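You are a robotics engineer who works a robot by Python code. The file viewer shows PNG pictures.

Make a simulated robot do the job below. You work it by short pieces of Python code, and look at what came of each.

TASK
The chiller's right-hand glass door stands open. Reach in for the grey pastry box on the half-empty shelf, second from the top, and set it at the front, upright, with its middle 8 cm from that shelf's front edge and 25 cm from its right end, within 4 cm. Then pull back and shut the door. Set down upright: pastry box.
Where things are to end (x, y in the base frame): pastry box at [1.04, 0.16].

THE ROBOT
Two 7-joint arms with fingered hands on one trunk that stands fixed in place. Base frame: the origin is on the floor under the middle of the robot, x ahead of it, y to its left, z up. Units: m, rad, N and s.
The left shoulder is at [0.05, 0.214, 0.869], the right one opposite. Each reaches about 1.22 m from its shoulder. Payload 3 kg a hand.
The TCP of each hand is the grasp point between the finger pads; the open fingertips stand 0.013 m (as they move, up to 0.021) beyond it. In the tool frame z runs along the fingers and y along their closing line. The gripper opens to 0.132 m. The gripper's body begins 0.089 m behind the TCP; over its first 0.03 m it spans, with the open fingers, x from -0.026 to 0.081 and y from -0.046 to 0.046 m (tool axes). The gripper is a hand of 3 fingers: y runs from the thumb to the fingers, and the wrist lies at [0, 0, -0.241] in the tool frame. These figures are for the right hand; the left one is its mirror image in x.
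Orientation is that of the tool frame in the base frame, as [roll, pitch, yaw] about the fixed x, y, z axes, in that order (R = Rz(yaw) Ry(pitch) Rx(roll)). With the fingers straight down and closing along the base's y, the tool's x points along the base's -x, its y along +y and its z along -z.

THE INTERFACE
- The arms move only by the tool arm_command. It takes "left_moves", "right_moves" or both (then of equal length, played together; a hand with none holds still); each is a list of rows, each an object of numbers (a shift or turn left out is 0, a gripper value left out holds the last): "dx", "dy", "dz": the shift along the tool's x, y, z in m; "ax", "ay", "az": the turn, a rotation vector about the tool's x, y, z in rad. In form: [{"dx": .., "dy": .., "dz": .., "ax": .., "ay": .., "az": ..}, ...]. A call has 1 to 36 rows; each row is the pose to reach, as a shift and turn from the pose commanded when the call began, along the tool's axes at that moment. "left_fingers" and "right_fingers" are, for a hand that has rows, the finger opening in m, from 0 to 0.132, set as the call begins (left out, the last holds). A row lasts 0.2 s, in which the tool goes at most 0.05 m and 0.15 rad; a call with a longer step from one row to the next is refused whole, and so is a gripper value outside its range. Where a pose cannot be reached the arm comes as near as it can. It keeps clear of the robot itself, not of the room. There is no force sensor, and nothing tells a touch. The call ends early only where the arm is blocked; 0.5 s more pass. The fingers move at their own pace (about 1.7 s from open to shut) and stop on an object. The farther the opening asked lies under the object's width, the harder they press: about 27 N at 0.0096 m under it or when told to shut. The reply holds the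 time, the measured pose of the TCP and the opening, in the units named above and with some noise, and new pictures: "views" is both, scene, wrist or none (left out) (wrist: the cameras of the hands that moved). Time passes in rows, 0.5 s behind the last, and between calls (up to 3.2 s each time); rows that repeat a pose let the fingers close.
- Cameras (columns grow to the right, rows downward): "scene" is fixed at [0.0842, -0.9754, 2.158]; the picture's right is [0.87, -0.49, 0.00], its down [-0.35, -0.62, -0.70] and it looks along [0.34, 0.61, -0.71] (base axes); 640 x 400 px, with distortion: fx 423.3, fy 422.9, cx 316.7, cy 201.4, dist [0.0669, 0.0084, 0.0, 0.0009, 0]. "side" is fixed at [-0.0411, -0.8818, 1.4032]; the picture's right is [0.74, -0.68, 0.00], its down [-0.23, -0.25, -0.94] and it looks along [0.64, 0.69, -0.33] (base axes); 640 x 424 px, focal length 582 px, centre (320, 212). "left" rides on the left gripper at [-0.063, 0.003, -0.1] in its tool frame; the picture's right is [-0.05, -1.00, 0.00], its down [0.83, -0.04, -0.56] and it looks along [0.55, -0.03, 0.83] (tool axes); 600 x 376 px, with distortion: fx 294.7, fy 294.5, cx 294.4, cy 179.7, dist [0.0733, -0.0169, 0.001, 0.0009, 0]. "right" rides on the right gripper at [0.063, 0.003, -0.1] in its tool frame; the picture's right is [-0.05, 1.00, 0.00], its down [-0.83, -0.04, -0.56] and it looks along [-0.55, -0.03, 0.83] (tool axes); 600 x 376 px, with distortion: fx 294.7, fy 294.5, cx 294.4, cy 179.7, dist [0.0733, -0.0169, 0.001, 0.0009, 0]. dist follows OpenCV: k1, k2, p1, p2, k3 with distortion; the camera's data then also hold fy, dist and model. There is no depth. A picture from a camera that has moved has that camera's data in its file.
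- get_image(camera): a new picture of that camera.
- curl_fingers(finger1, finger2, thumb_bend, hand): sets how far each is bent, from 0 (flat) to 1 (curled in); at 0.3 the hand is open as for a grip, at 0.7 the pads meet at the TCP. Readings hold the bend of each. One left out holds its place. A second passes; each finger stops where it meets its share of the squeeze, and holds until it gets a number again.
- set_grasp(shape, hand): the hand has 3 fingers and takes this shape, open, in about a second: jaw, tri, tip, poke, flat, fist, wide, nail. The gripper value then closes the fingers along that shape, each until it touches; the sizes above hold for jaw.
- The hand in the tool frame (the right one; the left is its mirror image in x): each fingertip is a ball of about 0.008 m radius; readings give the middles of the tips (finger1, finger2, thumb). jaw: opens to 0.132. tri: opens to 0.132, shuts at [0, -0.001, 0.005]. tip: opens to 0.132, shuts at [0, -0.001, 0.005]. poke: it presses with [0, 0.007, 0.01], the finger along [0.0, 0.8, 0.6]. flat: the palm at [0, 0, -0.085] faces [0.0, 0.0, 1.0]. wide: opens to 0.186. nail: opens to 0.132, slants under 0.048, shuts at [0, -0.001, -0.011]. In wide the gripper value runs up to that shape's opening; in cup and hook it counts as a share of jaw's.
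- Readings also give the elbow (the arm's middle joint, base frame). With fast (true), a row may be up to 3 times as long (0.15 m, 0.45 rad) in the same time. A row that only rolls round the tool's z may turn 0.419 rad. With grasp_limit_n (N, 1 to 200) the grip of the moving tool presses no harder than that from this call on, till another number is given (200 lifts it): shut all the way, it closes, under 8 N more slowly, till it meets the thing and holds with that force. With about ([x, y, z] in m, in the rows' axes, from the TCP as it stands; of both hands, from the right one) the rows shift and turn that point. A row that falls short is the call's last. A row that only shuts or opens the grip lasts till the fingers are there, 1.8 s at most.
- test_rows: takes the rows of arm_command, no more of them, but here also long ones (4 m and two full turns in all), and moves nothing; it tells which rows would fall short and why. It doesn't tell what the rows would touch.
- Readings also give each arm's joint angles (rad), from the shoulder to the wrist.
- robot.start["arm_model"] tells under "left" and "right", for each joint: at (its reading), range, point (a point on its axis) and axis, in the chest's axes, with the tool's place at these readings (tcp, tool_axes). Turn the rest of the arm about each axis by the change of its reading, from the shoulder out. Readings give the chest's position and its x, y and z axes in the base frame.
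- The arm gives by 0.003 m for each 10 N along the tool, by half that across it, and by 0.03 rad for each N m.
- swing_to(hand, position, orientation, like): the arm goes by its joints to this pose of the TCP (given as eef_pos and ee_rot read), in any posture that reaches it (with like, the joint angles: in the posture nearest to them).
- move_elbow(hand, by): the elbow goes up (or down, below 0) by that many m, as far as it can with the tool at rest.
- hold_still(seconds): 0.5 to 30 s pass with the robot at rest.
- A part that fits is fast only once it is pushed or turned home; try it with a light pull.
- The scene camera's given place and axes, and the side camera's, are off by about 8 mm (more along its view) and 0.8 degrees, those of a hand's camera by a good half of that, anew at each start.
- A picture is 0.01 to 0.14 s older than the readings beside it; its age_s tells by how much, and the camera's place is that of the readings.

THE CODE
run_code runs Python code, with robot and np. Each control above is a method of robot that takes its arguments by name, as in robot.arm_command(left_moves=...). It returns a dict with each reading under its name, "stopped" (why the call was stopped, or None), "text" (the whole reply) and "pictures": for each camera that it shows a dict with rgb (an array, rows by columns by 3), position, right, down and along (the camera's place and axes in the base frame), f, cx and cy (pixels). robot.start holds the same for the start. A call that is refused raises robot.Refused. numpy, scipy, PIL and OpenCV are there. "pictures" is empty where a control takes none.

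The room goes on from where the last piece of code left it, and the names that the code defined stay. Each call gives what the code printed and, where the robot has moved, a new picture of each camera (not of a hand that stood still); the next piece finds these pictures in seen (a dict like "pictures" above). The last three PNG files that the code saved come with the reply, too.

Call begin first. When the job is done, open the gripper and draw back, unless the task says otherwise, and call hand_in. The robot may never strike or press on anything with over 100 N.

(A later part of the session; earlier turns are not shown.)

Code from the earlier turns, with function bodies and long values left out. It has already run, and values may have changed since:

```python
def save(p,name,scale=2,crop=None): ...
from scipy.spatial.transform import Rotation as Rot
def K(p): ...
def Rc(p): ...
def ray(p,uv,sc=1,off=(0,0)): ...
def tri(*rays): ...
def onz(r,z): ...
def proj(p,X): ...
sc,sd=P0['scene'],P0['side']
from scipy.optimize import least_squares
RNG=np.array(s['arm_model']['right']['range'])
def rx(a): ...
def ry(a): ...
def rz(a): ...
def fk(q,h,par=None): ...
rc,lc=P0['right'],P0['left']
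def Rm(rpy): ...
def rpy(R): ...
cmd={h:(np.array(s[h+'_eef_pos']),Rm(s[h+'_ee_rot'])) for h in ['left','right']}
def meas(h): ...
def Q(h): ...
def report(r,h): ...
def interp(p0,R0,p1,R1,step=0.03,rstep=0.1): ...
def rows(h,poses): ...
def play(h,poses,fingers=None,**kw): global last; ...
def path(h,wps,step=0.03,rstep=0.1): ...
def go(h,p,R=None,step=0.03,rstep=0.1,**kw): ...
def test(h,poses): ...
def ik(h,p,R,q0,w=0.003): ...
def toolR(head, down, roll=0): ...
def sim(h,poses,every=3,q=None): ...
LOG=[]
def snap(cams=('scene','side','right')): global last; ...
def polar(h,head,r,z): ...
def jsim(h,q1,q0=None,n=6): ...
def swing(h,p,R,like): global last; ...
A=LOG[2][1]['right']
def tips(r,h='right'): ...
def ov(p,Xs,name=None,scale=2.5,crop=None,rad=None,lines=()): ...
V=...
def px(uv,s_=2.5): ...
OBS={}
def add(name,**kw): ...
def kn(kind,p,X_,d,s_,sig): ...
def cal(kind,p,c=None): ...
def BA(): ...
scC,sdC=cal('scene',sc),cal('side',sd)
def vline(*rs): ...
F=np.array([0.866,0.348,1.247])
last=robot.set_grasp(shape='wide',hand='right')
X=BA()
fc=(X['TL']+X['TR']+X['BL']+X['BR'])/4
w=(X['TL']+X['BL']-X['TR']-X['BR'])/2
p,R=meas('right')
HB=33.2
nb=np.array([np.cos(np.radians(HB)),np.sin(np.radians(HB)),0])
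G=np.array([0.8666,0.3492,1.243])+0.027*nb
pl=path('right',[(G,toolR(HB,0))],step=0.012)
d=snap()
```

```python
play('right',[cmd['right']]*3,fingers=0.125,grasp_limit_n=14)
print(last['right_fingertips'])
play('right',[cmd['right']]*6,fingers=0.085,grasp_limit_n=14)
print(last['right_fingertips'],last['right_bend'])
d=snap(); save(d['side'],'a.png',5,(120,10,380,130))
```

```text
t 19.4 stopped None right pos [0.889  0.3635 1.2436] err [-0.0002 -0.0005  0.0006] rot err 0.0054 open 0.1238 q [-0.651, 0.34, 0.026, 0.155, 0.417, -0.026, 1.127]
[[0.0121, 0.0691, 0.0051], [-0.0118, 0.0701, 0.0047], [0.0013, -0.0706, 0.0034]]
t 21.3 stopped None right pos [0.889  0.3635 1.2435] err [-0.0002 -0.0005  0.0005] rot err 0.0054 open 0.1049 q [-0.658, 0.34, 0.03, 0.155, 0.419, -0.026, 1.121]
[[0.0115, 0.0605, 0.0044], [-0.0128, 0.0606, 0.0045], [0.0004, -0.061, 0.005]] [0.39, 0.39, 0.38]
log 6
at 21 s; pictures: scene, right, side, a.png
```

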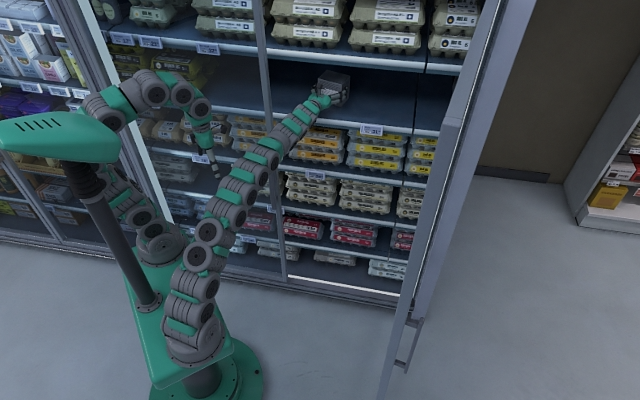

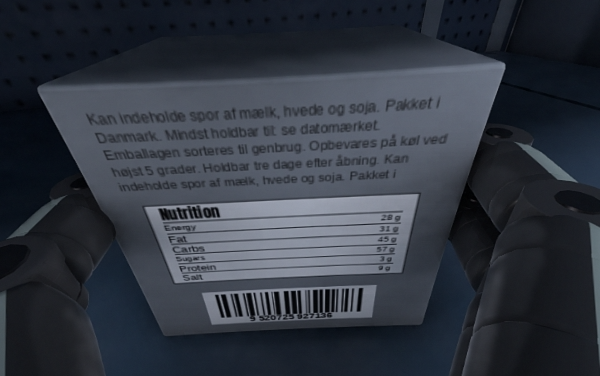

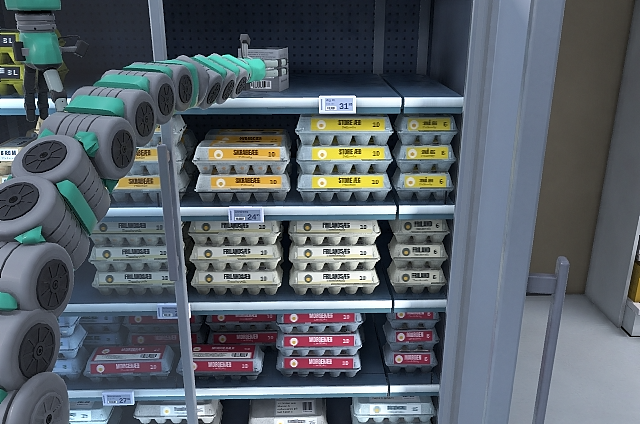

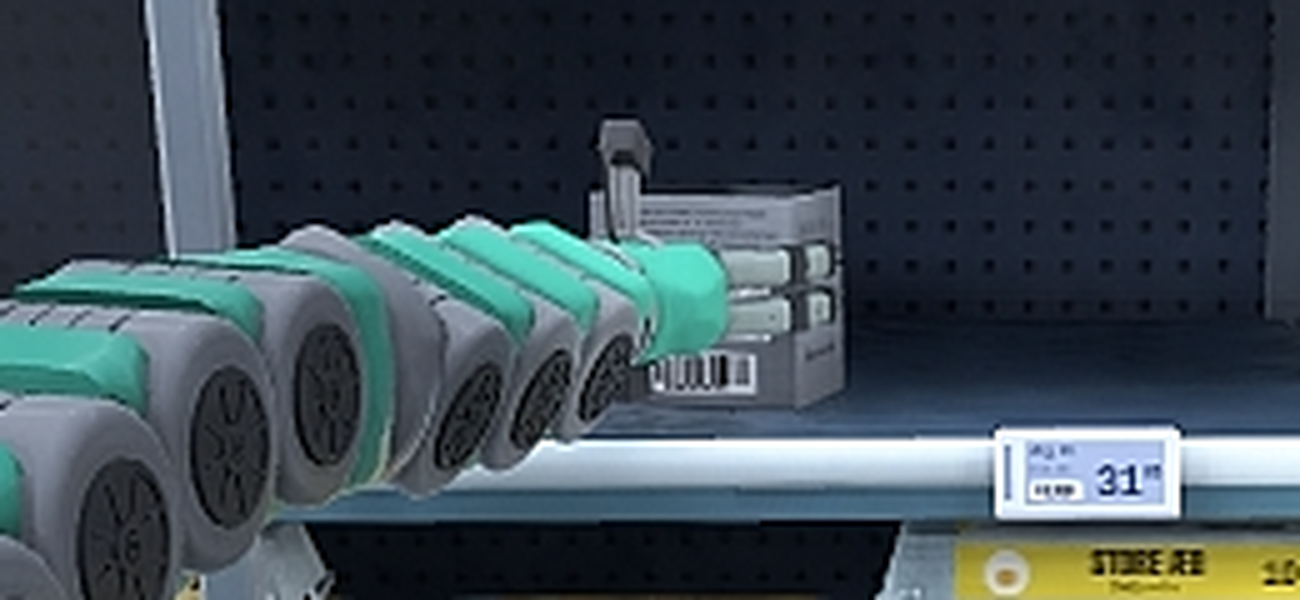

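```python
go('right',G+[0,0,0.025],step=0.007)
d=snap(); save(d['side'],'a.png',5,(120,10,380,130))
TG=np.array([1.04,0.16,0])
for hd in [28,31,33,36]:
    n_=np.array([np.cos(np.radians(hd)),np.sin(np.radians(hd)),0])
    for z in [1.243,1.262]:
        q,e,er=ik('right',TG-0.0105*n_+[0,0,z],toolR(hd,0),Q('right'),w=0.0005);print(hd,z,q.round(2),round(e,4),round(er,4))
```

```text
t 22.6 stopped None right pos [0.89   0.3637 1.268 ] err [ 0.0008 -0.0003  0.    ] rot err 0.003 open 0.1048 q [-0.984, 0.365, 0.243, 0.075, 0.243, 0.047, 1.115]
log 7
28 1.243 [-0.57  0.45  0.17 -0.02  0.71  0.14  0.83] 0.0 0.0
28 1.262 [-0.44  0.44  0.09 -0.02  0.59  0.14  0.97] 0.0 0.0
31 1.243 [-0.5   0.45  0.15 -0.03  0.79  0.16  0.78] 0.0 0.0
31 1.262 [-0.3   0.46  0.01 -0.05  0.62  0.16  1.  ] 0.0005 0.0006
33 1.243 [-0.43  0.46  0.11 -0.04  0.82  0.17  0.77] 0.0 0.0
33 1.262 [-0.28  0.46  0.01 -0.05  0.71  0.16  0.92] 0.0027 0.0035
36 1.243 [-0.27  0.47  0.01 -0.05  0.86  0.17  0.78] 0.0017 0.0024
36 1.262 [-0.27  0.46  0.01 -0.05  0.82  0.18  0.82] 0.0066 0.0094
at 23 s; pictures: scene, right, side, a.png
```

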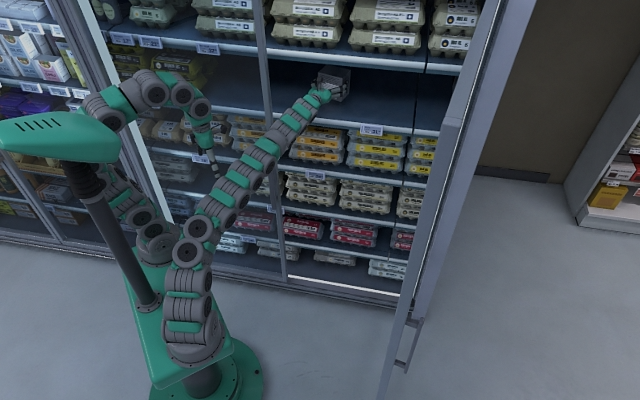

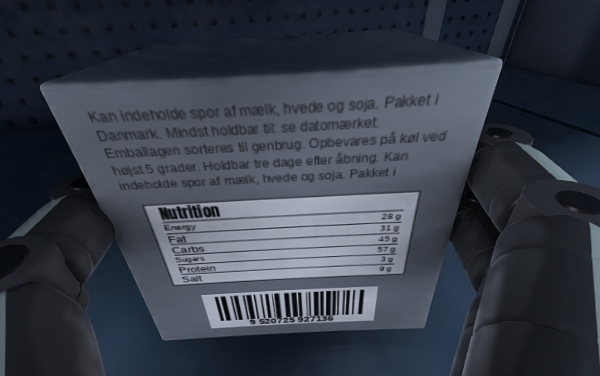

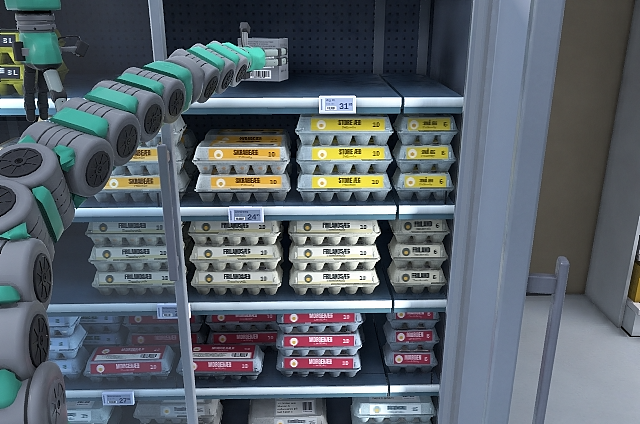

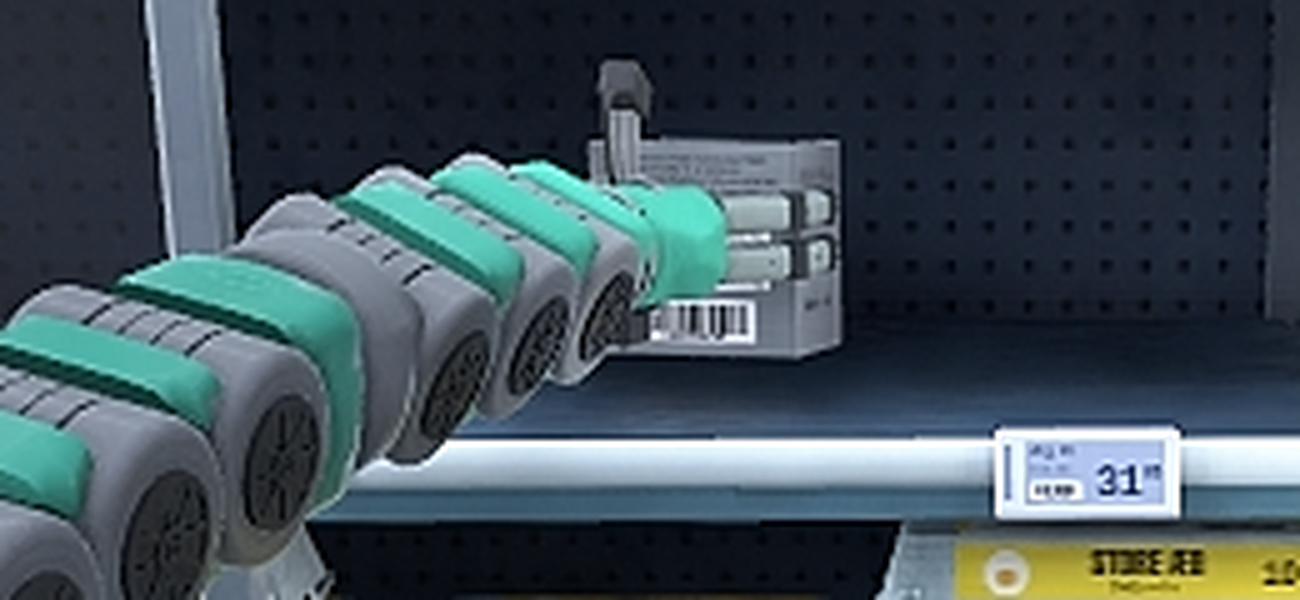

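```python
HT=29.; nt=np.array([np.cos(np.radians(HT)),np.sin(np.radians(HT)),0]); PT=TG-0.011*nt
pl=path('right',[(PT+[0,0,1.263],toolR(HT,0))],step=0.015)
sim('right',pl); r=test('right',pl+path('right',[(PT+[0,0,1.243],toolR(HT,0))],step=1))
```

```text
0 [0.897 0.352 1.268] [-0.97  0.36  0.25  0.07  0.33  0.05  1.03] 0.0 elbow [0.44 0.08 1.24] wrist [0.7  0.22 1.27]
3 [0.922 0.315 1.267] [-0.95  0.38  0.27  0.06  0.5   0.07  0.85] 0.0 elbow [0.46 0.06 1.23] wrist [0.72 0.19 1.27]
6 [0.947 0.278 1.266] [-0.9   0.39  0.27  0.04  0.59  0.09  0.79] 0.0 elbow [0.48 0.04 1.22] wrist [0.74 0.15 1.27]
9 [0.972 0.241 1.265] [-0.81  0.4   0.25  0.02  0.65  0.11  0.77] 0.0 elbow [0.5  0.02 1.22] wrist [0.76 0.12 1.27]
12 [0.997 0.204 1.264] [-0.69  0.41  0.21  0.01  0.68  0.12  0.79] 0.0 elbow [ 0.52 -0.01  1.21] wrist [0.79 0.08 1.26]
15 [1.022 0.167 1.263] [-0.51  0.43  0.13 -0.01  0.67  0.13  0.87] 0.0 elbow [ 0.54 -0.04  1.2 ] wrist [0.81 0.05 1.26]
16 [1.03  0.155 1.263] [-0.41  0.44  0.08 -0.02  0.63  0.14  0.95] 0.0001 elbow [ 0.55 -0.05  1.19] wrist [0.82 0.04 1.26]
every row is in reach
right fingertips at the last pose, as now bent (base frame): [[1.064, 0.105, 1.255], [1.064, 0.105, 1.231], [1.005, 0.21, 1.243]]
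at 23 s; pictures: scene, side
```

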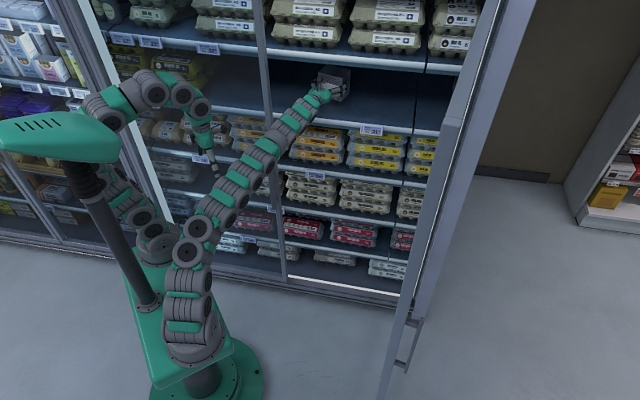

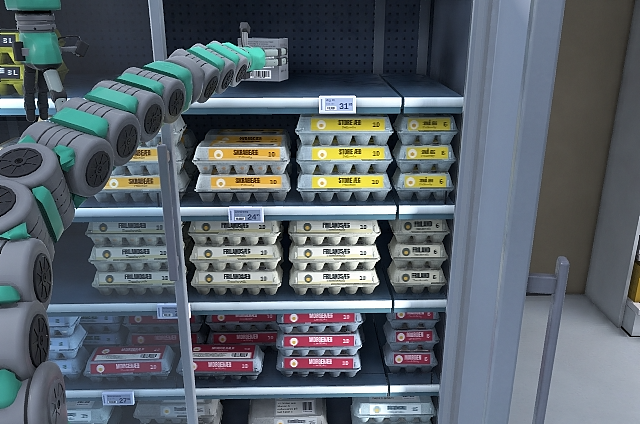

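```python
play('right',pl)
d=snap(); save(d['side'],'a.png',5,(220,10,480,130))
```

```text
t 26.4 stopped None right pos [1.0307 0.1551 1.263 ] err [0.0003 0.0004 0.    ] rot err 0.0033 open 0.1043 q [-0.435, 0.447, 0.091, -0.035, 0.602, 0.148, 0.972]
log 8
at 26 s; pictures: scene, right, side, a.png
```

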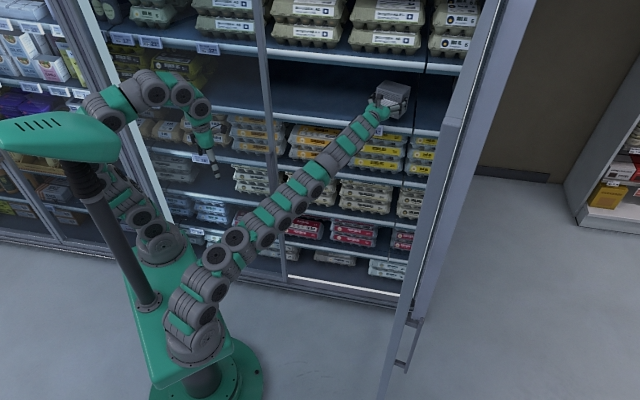

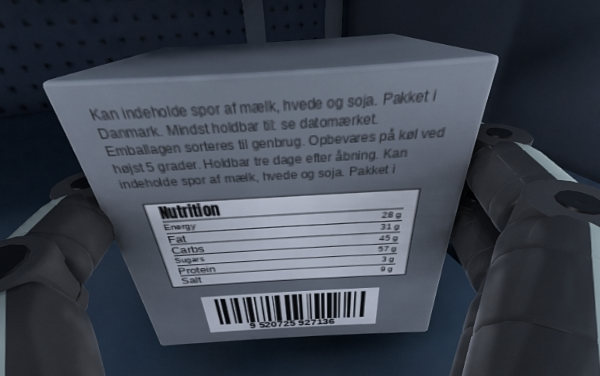

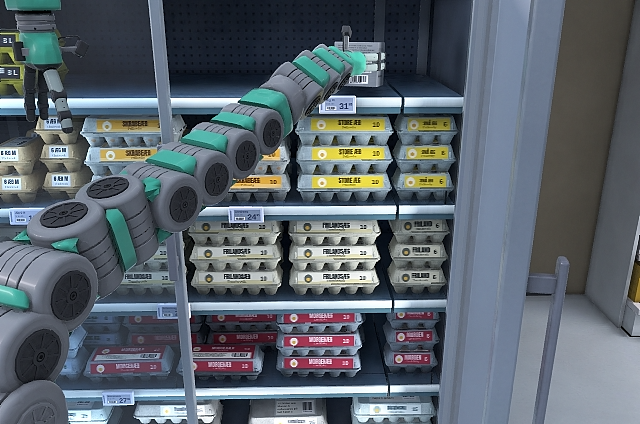

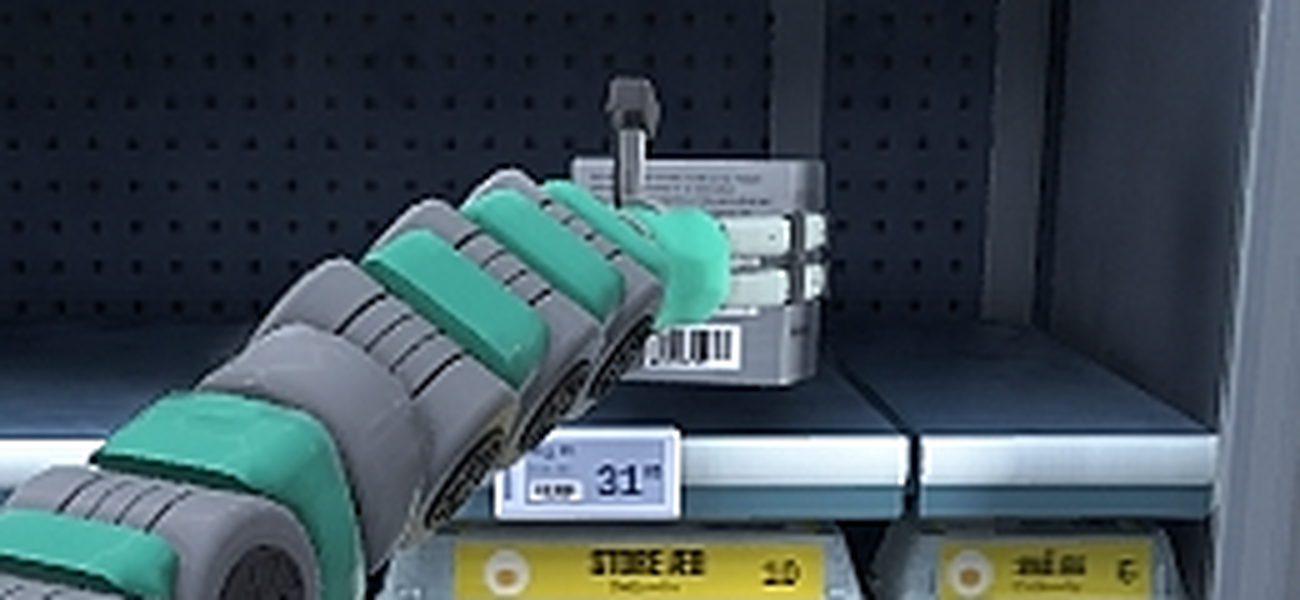

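```python
go('right',PT+[0,0,1.2425],step=0.004)
d=snap(); save(d['side'],'a.png',5,(220,10,480,130))
```

```text
t 27.8 stopped None right pos [1.0297 0.1537 1.2444] err [-0.0007 -0.001   0.0019] rot err 0.001 open 0.1042 q [-0.562, 0.482, 0.18, -0.077, 0.634, 0.175, 0.956]
log 9
at 28 s; pictures: scene, right, side, a.png
```

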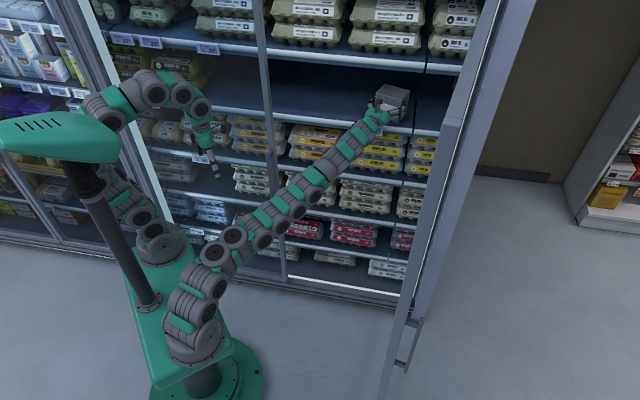

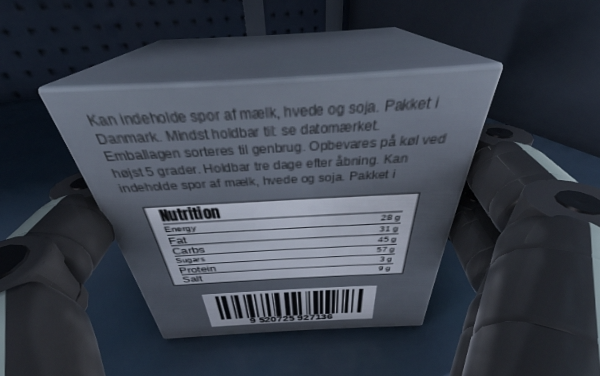

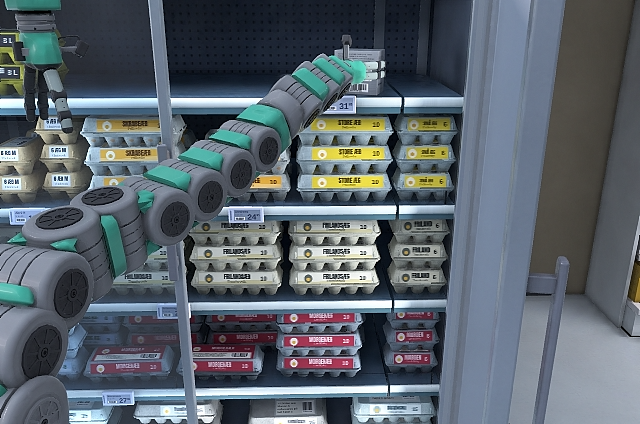

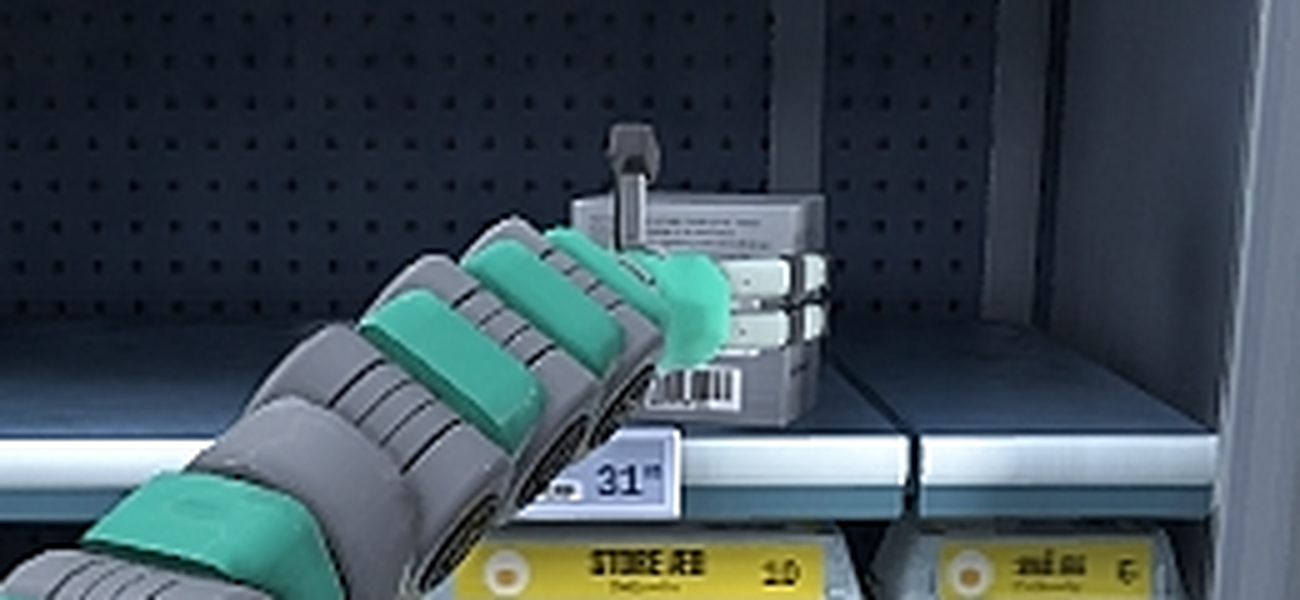

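```python
play('right',[cmd['right']]*3,fingers=0.125)
play('right',[cmd['right']]*4,fingers=0.16)
d=snap()
pl=path('right',[(PT-0.09*nt+[0,0,1.255],toolR(HT,0)),(polar('right',23,0.86,1.29),toolR(23,0))],step=0.015)
sim('right',pl,2)
```

```text
t 29.6 stopped None right pos [1.0299 0.1549 1.2428] err [-0.0005  0.0002  0.0003] rot err 0.0029 open 0.1253 q [-0.557, 0.48, 0.176, -0.073, 0.632, 0.173, 0.956]
t 31.4 stopped None right pos [1.0299 0.155  1.2429] err [-0.0005  0.0003  0.0004] rot err 0.0019 open 0.1586 q [-0.557, 0.48, 0.176, -0.073, 0.632, 0.173, 0.956]
log 10
0 [1.019 0.148 1.244] [-0.69  0.49  0.27 -0.09  0.67  0.2   0.93] 0.0 elbow [ 0.54 -0.03  1.15] wrist [0.81 0.03 1.24]
2 [0.997 0.136 1.248] [-0.86  0.5   0.4  -0.12  0.73  0.23  0.91] 0.0 elbow [ 0.52 -0.03  1.14] wrist [0.79 0.02 1.25]
4 [0.974 0.124 1.251] [-1.    0.51  0.5  -0.13  0.78  0.25  0.9 ] 0.0 elbow [ 0.5  -0.03  1.13] wrist [0.76 0.01 1.25]
6 [0.952 0.111 1.255] [-1.11  0.51  0.58 -0.14  0.83  0.27  0.89] 0.0 elbow [ 0.49 -0.03  1.13] wrist [ 0.74 -0.01  1.26]
8 [0.924 0.114 1.264] [-1.11  0.58  0.63 -0.22  0.83  0.3   1.18] 0.0002 elbow [ 0.48 -0.04  1.1 ] wrist [0.71 0.   1.26]
10 [0.897 0.117 1.272] [-1.01  0.63  0.63 -0.3   0.79  0.34  1.47] 0.0033 elbow [ 0.49 -0.06  1.08] wrist [0.68 0.01 1.27]
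12 [0.869 0.12  1.281] [-1.06  0.61  0.63 -0.3   0.7   0.36  1.48] 0.0203 elbow [ 0.48 -0.04  1.1 ] wrist [0.67 0.03 1.3 ]
14 [0.842 0.122 1.29 ] [-1.13  0.59  0.63 -0.3   0.58  0.38  1.5 ] 0.0349 elbow [ 0.46 -0.02  1.12] wrist [0.65 0.04 1.32]
at 31 s; pictures: scene, right, side
```

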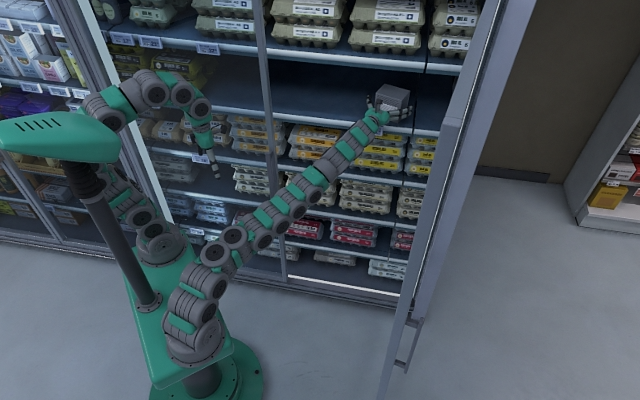

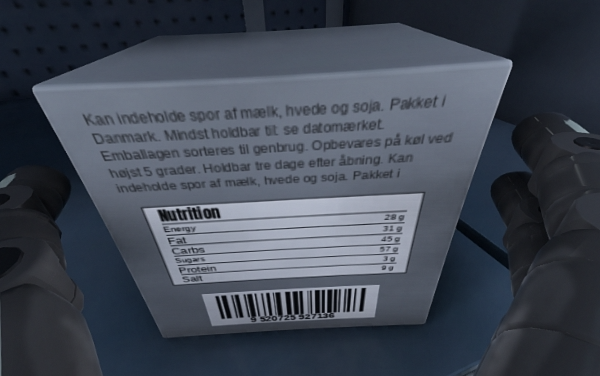

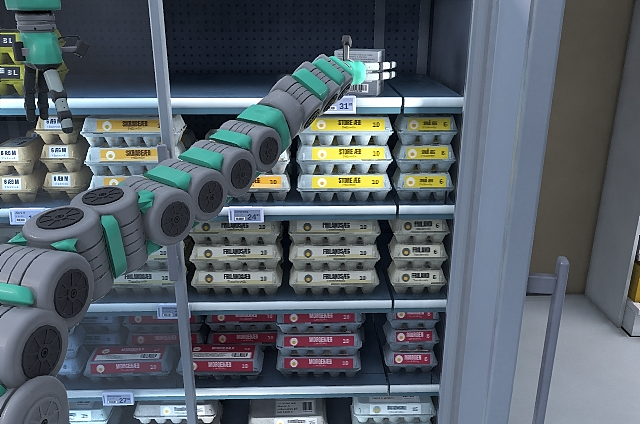

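```python
go('right',PT-0.07*nt+[0,0,1.255],step=0.012)
d=snap(); save(d['right'],'a.png',2.5)
q=Q('right');p,R=cmd['right']
qU,e,er=ik('right',polar('right',20.5,0.88,1.32),toolR(20.5,12),np.array([-0.36,0.2,0,0.3,0,0,1.57]));print(qU,e)
jsim('right',qU,n=9)
```

```text
t 33.1 stopped None right pos [0.9702 0.1192 1.2553] err [ 0.001  -0.0015  0.0003] rot err 0.0008 open 0.1586 q [-0.901, 0.557, 0.469, -0.197, 0.759, 0.281, 1.103]
log 11
[-0.3578  0.18    0.      0.2716 -0.0001  0.0513  1.5708] 1.0884520622481803e-05
0.0 [0.97  0.121 1.253] [ 0.87  0.49 -0.  ] elbow [ 0.52 -0.04  1.11] wrist [0.76 0.   1.25]
0.12 [1.005 0.089 1.244] [ 0.9   0.44 -0.04] elbow [ 0.53 -0.05  1.14] wrist [ 0.79 -0.02  1.25]
0.25 [1.022 0.079 1.241] [ 0.91  0.41 -0.08] elbow [ 0.53 -0.06  1.17] wrist [ 0.8  -0.02  1.26]
0.38 [1.023 0.082 1.248] [ 0.91  0.4  -0.12] elbow [ 0.53 -0.06  1.21] wrist [ 0.8  -0.02  1.28]
0.5 [1.01  0.093 1.262] [ 0.9   0.4  -0.15] elbow [ 0.51 -0.07  1.25] wrist [ 0.79 -0.    1.3 ]
0.62 [0.985 0.104 1.282] [ 0.9   0.4  -0.17] elbow [ 0.49 -0.07  1.3 ] wrist [0.77 0.01 1.32]
0.75 [0.952 0.11  1.3  ] [ 0.9   0.39 -0.19] elbow [ 0.46 -0.08  1.34] wrist [0.74 0.01 1.35]
0.88 [0.914 0.108 1.314] [ 0.9   0.38 -0.2 ] elbow [ 0.42 -0.09  1.37] wrist [0.7  0.02 1.36]
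1.0 [0.874 0.094 1.32 ] [ 0.92  0.34 -0.21] elbow [ 0.38 -0.09  1.4 ] wrist [0.65 0.01 1.37]
at 33 s; pictures: scene, right, side, a.png
```

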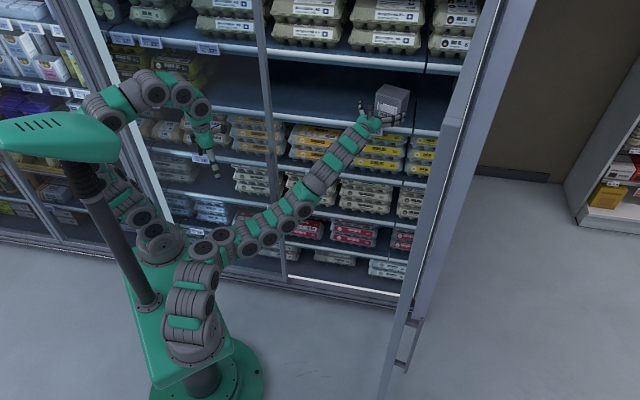

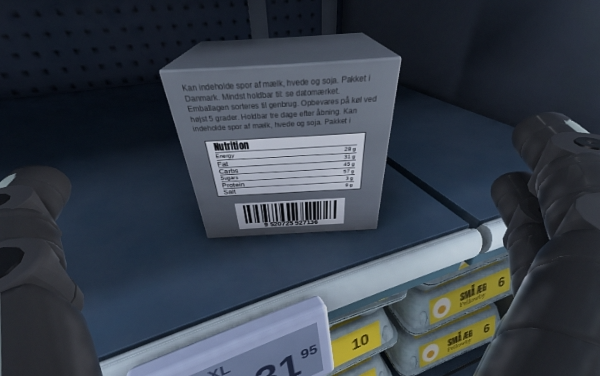

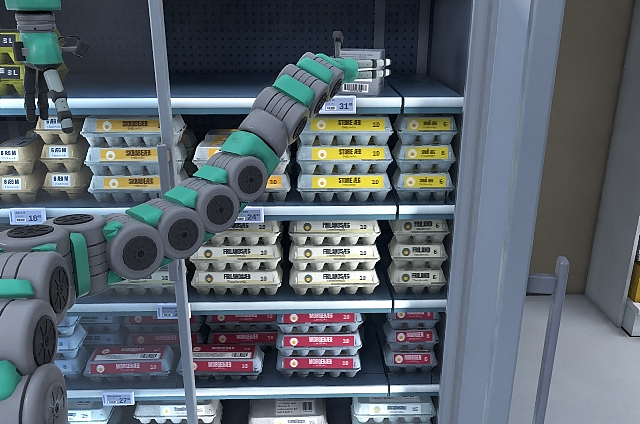

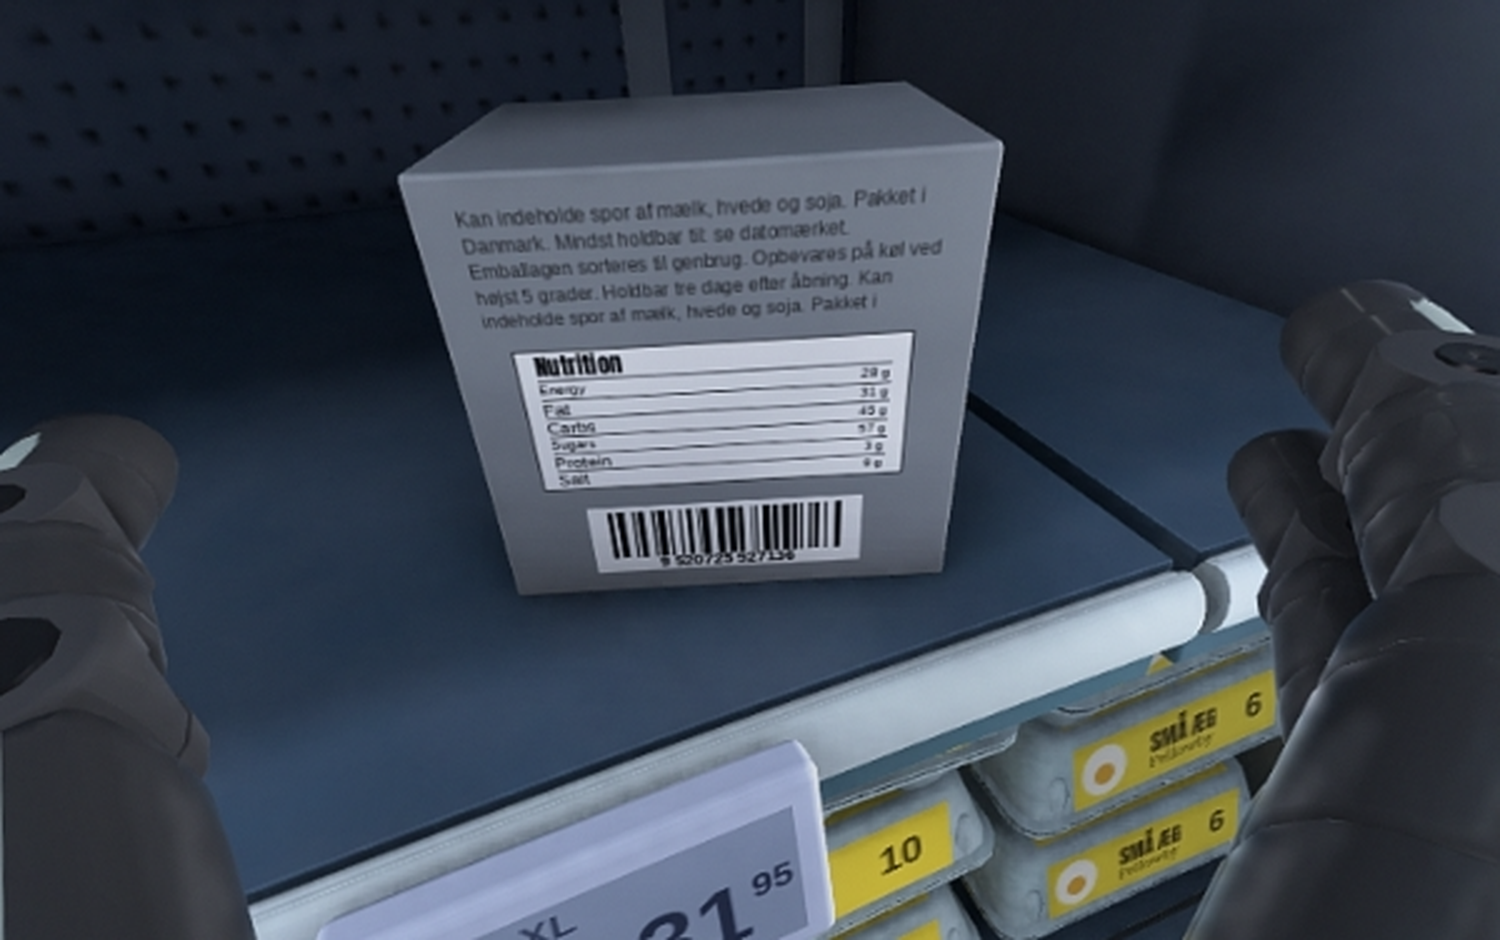

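```python
D=cal('right',LOG[11][1]['right'])
bl,br=onz(ray(D,(520,594),2.5),1.1798),onz(ray(D,(942,571),2.5),1.1798)
w=bl-br;nn=np.array([w[1],-w[0],0])/np.linalg.norm(w);ctr=(bl+br)/2+0.0375*nn
print('box',bl,br,np.linalg.norm(w),'centre',ctr)
e1,e2=onz(ray(D,(252,902),2.5),1.1798),onz(ray(D,(1175,570),2.5),1.1798);u=(e2-e1)/np.linalg.norm(e2-e1);nS=np.array([-u[1],u[0],0])
end=onz(ray(cal('right',A),(1208,220),2.5),1.1798)
print('edge',e1,e2,'normal',np.degrees(np.arctan2(nS[1],nS[0])),'from front',(ctr-e2)@nS,'from right end',(end-ctr)@u)
# self-motion
q=Q('right');p,R=cmd['right']
for k in range(16):
    q4=q[3]+0.03
    def f(x):
        pp,RR,_=fk(x,'right');return np.r_[pp-p,0.3*Rot.from_matrix(RR@R.T).as_rotvec(),x[3]-q4,0.001*(x-q)]
    r=least_squares(f,np.clip(q,RNG[:,0]+1e-3,RNG[:,1]-1e-3),bounds=(RNG[:,0],RNG[:,1]));q=r.x
    print(q.round(2),np.linalg.norm(r.fun[:7]).round(4),fk(q,'right')[2][[4,8,11]].round(2).tolist())
```

```text
box [0.9795 0.1895 1.1798] [1.0342 0.0939 1.1798] 0.11011377066641152 centre [1.0394 0.1603 1.1798]
edge [0.9025 0.1799 1.1798] [1.0597 0.0428 1.1798] normal 48.90271517844286 from front 0.07524927112948682 from right end 0.24098776285927517
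[-0.97  0.53  0.49 -0.17  0.78  0.27  1.  ] 0.0 [[0.22, -0.03, 1.05], [0.51, -0.04, 1.12], [0.69, -0.02, 1.24]]
[-1.02  0.51  0.51 -0.14  0.78  0.25  0.9 ] 0.0 [[0.21, -0.03, 1.07], [0.5, -0.03, 1.13], [0.69, -0.02, 1.24]]
[-1.06  0.48  0.52 -0.11  0.78  0.24  0.8 ] 0.0 [[0.2, -0.03, 1.08], [0.49, -0.03, 1.15], [0.69, -0.02, 1.24]]
[-1.08  0.45  0.52 -0.08  0.78  0.22  0.7 ] 0.0 [[0.19, -0.03, 1.1], [0.49, -0.03, 1.17], [0.69, -0.02, 1.24]]
[-1.09  0.42  0.52 -0.05  0.78  0.21  0.6 ] 0.0 [[0.19, -0.03, 1.12], [0.48, -0.03, 1.18], [0.69, -0.02, 1.25]]
[-1.09  0.39  0.51 -0.02  0.78  0.19  0.51] 0.0 [[0.18, -0.04, 1.13], [0.48, -0.04, 1.2], [0.69, -0.02, 1.25]]
[-1.07  0.37  0.5   0.01  0.8   0.17  0.42] 0.0 [[0.18, -0.05, 1.14], [0.48, -0.04, 1.21], [0.69, -0.02, 1.25]]
[-1.04  0.35  0.48  0.04  0.85  0.15  0.32] 0.0 [[0.18, -0.06, 1.16], [0.47, -0.05, 1.23], [0.69, -0.02, 1.25]]
[-0.99  0.33  0.46  0.07  0.92  0.13  0.21] 0.0 [[0.18, -0.07, 1.16], [0.48, -0.06, 1.24], [0.69, -0.02, 1.25]]
[-0.93  0.31  0.43  0.1   1.03  0.11  0.08] 0.0 [[0.19, -0.08, 1.17], [0.48, -0.07, 1.25], [0.69, -0.03, 1.25]]
[-0.85  0.3   0.39  0.13  1.2   0.1  -0.07] 0.0 [[0.19, -0.1, 1.18], [0.48, -0.08, 1.26], [0.69, -0.03, 1.26]]
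[-0.75  0.3   0.33  0.16  1.44  0.09 -0.27] 0.0 [[0.2, -0.11, 1.18], [0.48, -0.09, 1.27], [0.69, -0.03, 1.26]]
[-0.61  0.29  0.24  0.19  1.76  0.09 -0.5 ] 0.0 [[0.21, -0.13, 1.19], [0.48, -0.09, 1.28], [0.69, -0.03, 1.26]]
[-0.28  0.29  0.01  0.22  2.23  0.1  -0.69] 0.0004 [[0.22, -0.16, 1.19], [0.49, -0.09, 1.29], [0.69, -0.03, 1.26]]
[-0.27  0.28 -0.    0.25  2.42  0.11 -0.87] 0.0133 [[0.22, -0.17, 1.19], [0.48, -0.09, 1.3], [0.68, -0.03, 1.25]]
[-0.27  0.27 -0.    0.27  2.53  0.13 -0.99] 0.0243 [[0.21, -0.17, 1.2], [0.47, -0.09, 1.3], [0.67, -0.03, 1.25]]
at 33 s; pictures: none, as the robot has not moved
```

```python
last=robot.move_elbow(hand='right',by=0.15);report(last,'right');print(last['right_elbow'])
pl=path('right',[(polar('right',21,0.88,1.28),toolR(26,0)),(polar('right',18,0.70,1.28),toolR(22,0))],step=0.02)
sim('right',pl,2);r=test('right',pl)
```

```text
t 35.7 stopped None right pos [0.9689 0.1192 1.2554] err [-0.0003 -0.0015  0.0004] rot err 0.0017 open 0.1586 q [-0.925, 0.311, 0.426, 0.108, 1.056, 0.11, 0.052]
[0.477, -0.0725, 1.2489]
0 [0.953 0.118 1.259] [-1.    0.28  0.47  0.12  1.01  0.1  -0.01] 0.0 elbow [ 0.46 -0.08  1.26] wrist [0.74 0.   1.26]
2 [0.92  0.111 1.268] [-1.16  0.21  0.56  0.14  0.91  0.06 -0.15] 0.0 elbow [ 0.43 -0.1   1.27] wrist [ 0.71 -0.    1.27]
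4 [0.888 0.105 1.276] [-1.27  0.13  0.63  0.17  1.05  0.01 -0.55] 0.001 elbow [ 0.41 -0.13  1.28] wrist [ 0.67 -0.    1.28]
6 [0.856 0.092 1.28 ] [-1.15  0.08  0.63  0.26  0.13 -0.07  0.26] 0.0 elbow [ 0.4  -0.18  1.29] wrist [ 0.64 -0.01  1.28]
8 [0.825 0.072 1.28 ] [-1.01  0.05  0.63  0.33  0.14 -0.12  0.21] 0.0 elbow [ 0.38 -0.21  1.3 ] wrist [ 0.61 -0.03  1.28]
10 [0.794 0.052 1.28 ] [-0.88  0.03  0.63  0.39  0.14 -0.16  0.19] 0.0 elbow [ 0.36 -0.25  1.3 ] wrist [ 0.57 -0.05  1.28]
12 [0.762 0.032 1.28 ] [-0.75  0.01  0.63  0.45  0.14 -0.19  0.18] 0.0 elbow [ 0.34 -0.27  1.3 ] wrist [ 0.54 -0.06  1.28]
14 [0.731 0.013 1.28 ] [-0.63 -0.01  0.63  0.5   0.15 -0.21  0.18] 0.0 elbow [ 0.32 -0.3   1.3 ] wrist [ 0.51 -0.08  1.28]
15 [0.716 0.003 1.28 ] [-0.57 -0.01  0.63  0.52  0.15 -0.22  0.18] 0.0 elbow [ 0.31 -0.31  1.31] wrist [ 0.49 -0.09  1.28]
every row is in reach
right fingertips at the last pose, as now bent (base frame): [[0.745, -0.081, 1.292], [0.745, -0.081, 1.268], [0.679, 0.084, 1.28]]
at 36 s; pictures: scene, right, side
```

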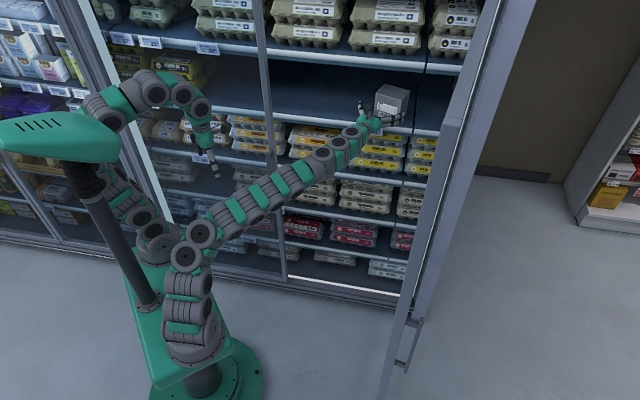

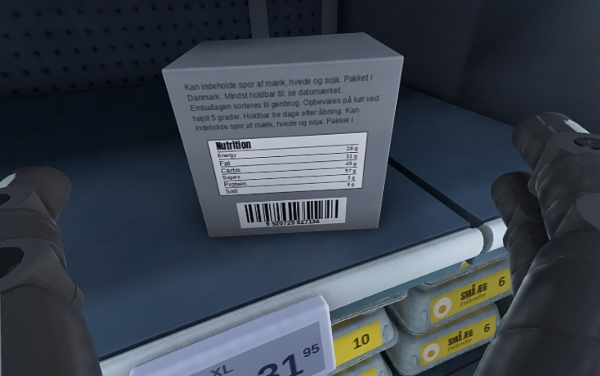

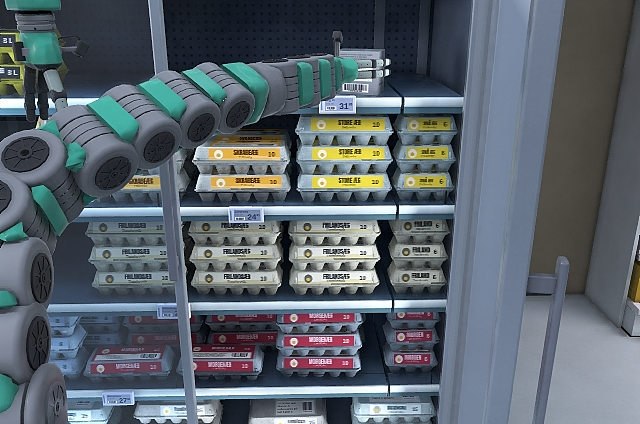

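```python
pl=path('right',[(polar('right',21,0.87,1.28),toolR(26,16)),(polar('right',17,0.68,1.25),toolR(20,45))],step=0.02,rstep=0.06)
sim('right',pl,2);r=test('right',pl)
if 'every row' in r['text']:
    play('right',pl,fingers=0.13)
    d=snap()
```

```text
0 [0.951 0.117 1.259] [-0.9   0.27  0.41  0.15  0.95  0.08  0.09] 0.0 elbow [ 0.46 -0.09  1.28] wrist [0.74 0.   1.27]
2 [0.916 0.109 1.268] [-0.69  0.22  0.28  0.24  0.84  0.04  0.28] 0.0 elbow [ 0.44 -0.11  1.33] wrist [ 0.7 -0.   1.3]
4 [0.88  0.102 1.276] [-0.4   0.19  0.07  0.29  0.8   0.05  0.64] 0.0 elbow [ 0.4  -0.11  1.38] wrist [ 0.67 -0.    1.33]
6 [0.846 0.087 1.277] [-0.24  0.16 -0.06  0.3   0.73  0.09  0.91] 0.0 elbow [ 0.37 -0.1   1.4 ] wrist [ 0.64 -0.01  1.36]
8 [0.814 0.064 1.271] [-0.16  0.13 -0.11  0.31  0.67  0.13  1.05] 0.0 elbow [ 0.34 -0.1   1.42] wrist [ 0.61 -0.03  1.37]
10 [0.781 0.042 1.265] [-0.11  0.11 -0.13  0.32  0.63  0.18  1.14] 0.0 elbow [ 0.31 -0.11  1.44] wrist [ 0.59 -0.04  1.39]
12 [0.749 0.019 1.259] [-0.07  0.09 -0.15  0.32  0.58  0.22  1.2 ] 0.0 elbow [ 0.29 -0.11  1.45] wrist [ 0.57 -0.05  1.4 ]
14 [ 0.716 -0.004  1.253] [-0.04  0.07 -0.15  0.32  0.54  0.27  1.25] 0.0 elbow [ 0.27 -0.12  1.46] wrist [ 0.55 -0.07  1.41]
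15 [ 0.7   -0.015  1.25 ] [-0.03  0.06 -0.16  0.32  0.52  0.3   1.27] 0.0 elbow [ 0.26 -0.12  1.46] wrist [ 0.54 -0.07  1.42]
every row is in reach
right fingertips at the last pose, as now bent (base frame): [[0.736, -0.096, 1.261], [0.72, -0.102, 1.244], [0.667, 0.068, 1.253]]
t 39.4 stopped None right pos [ 0.6982 -0.0151  1.2483] err [-0.0021 -0.0002 -0.0017] rot err 0.0062 open 0.1305 q [0.148, 0.045, -0.267, 0.318, 0.833, 0.319, 1.148]
log 12
at 39 s; pictures: scene, right, side
```

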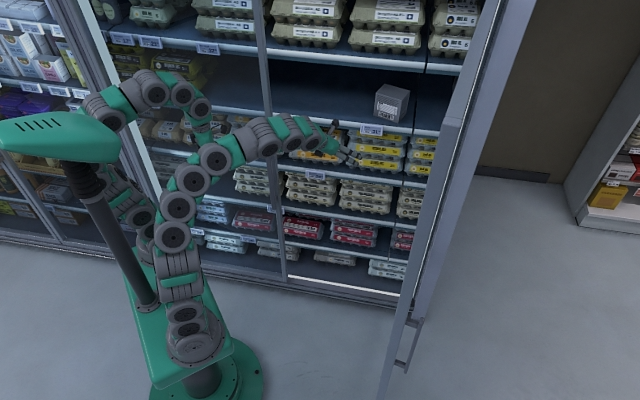

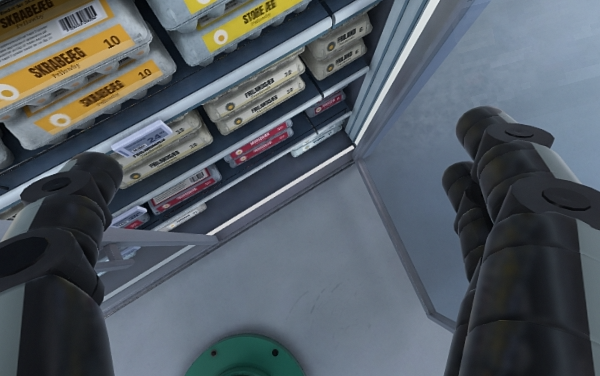

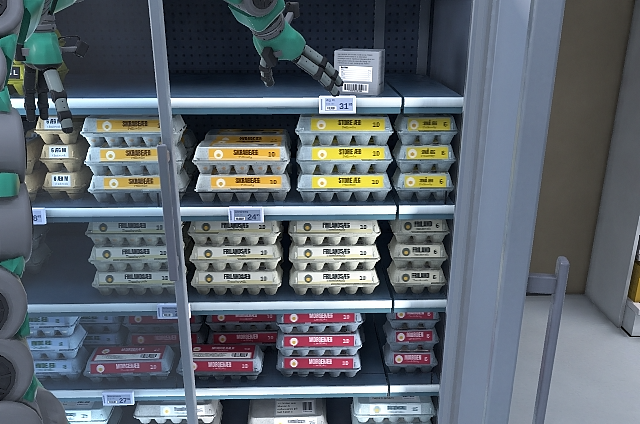

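```python
E=LOG[12][1]['right']
save(E,'a.png',5,(180,90,480,350))
save(rc,'b.png',5,(150,0,480,200))
save(LOG[12][1]['scene'],'c.png',6,(260,230,460,400))
```

```text
at 39 s; pictures: a.png, b.png, c.png
```

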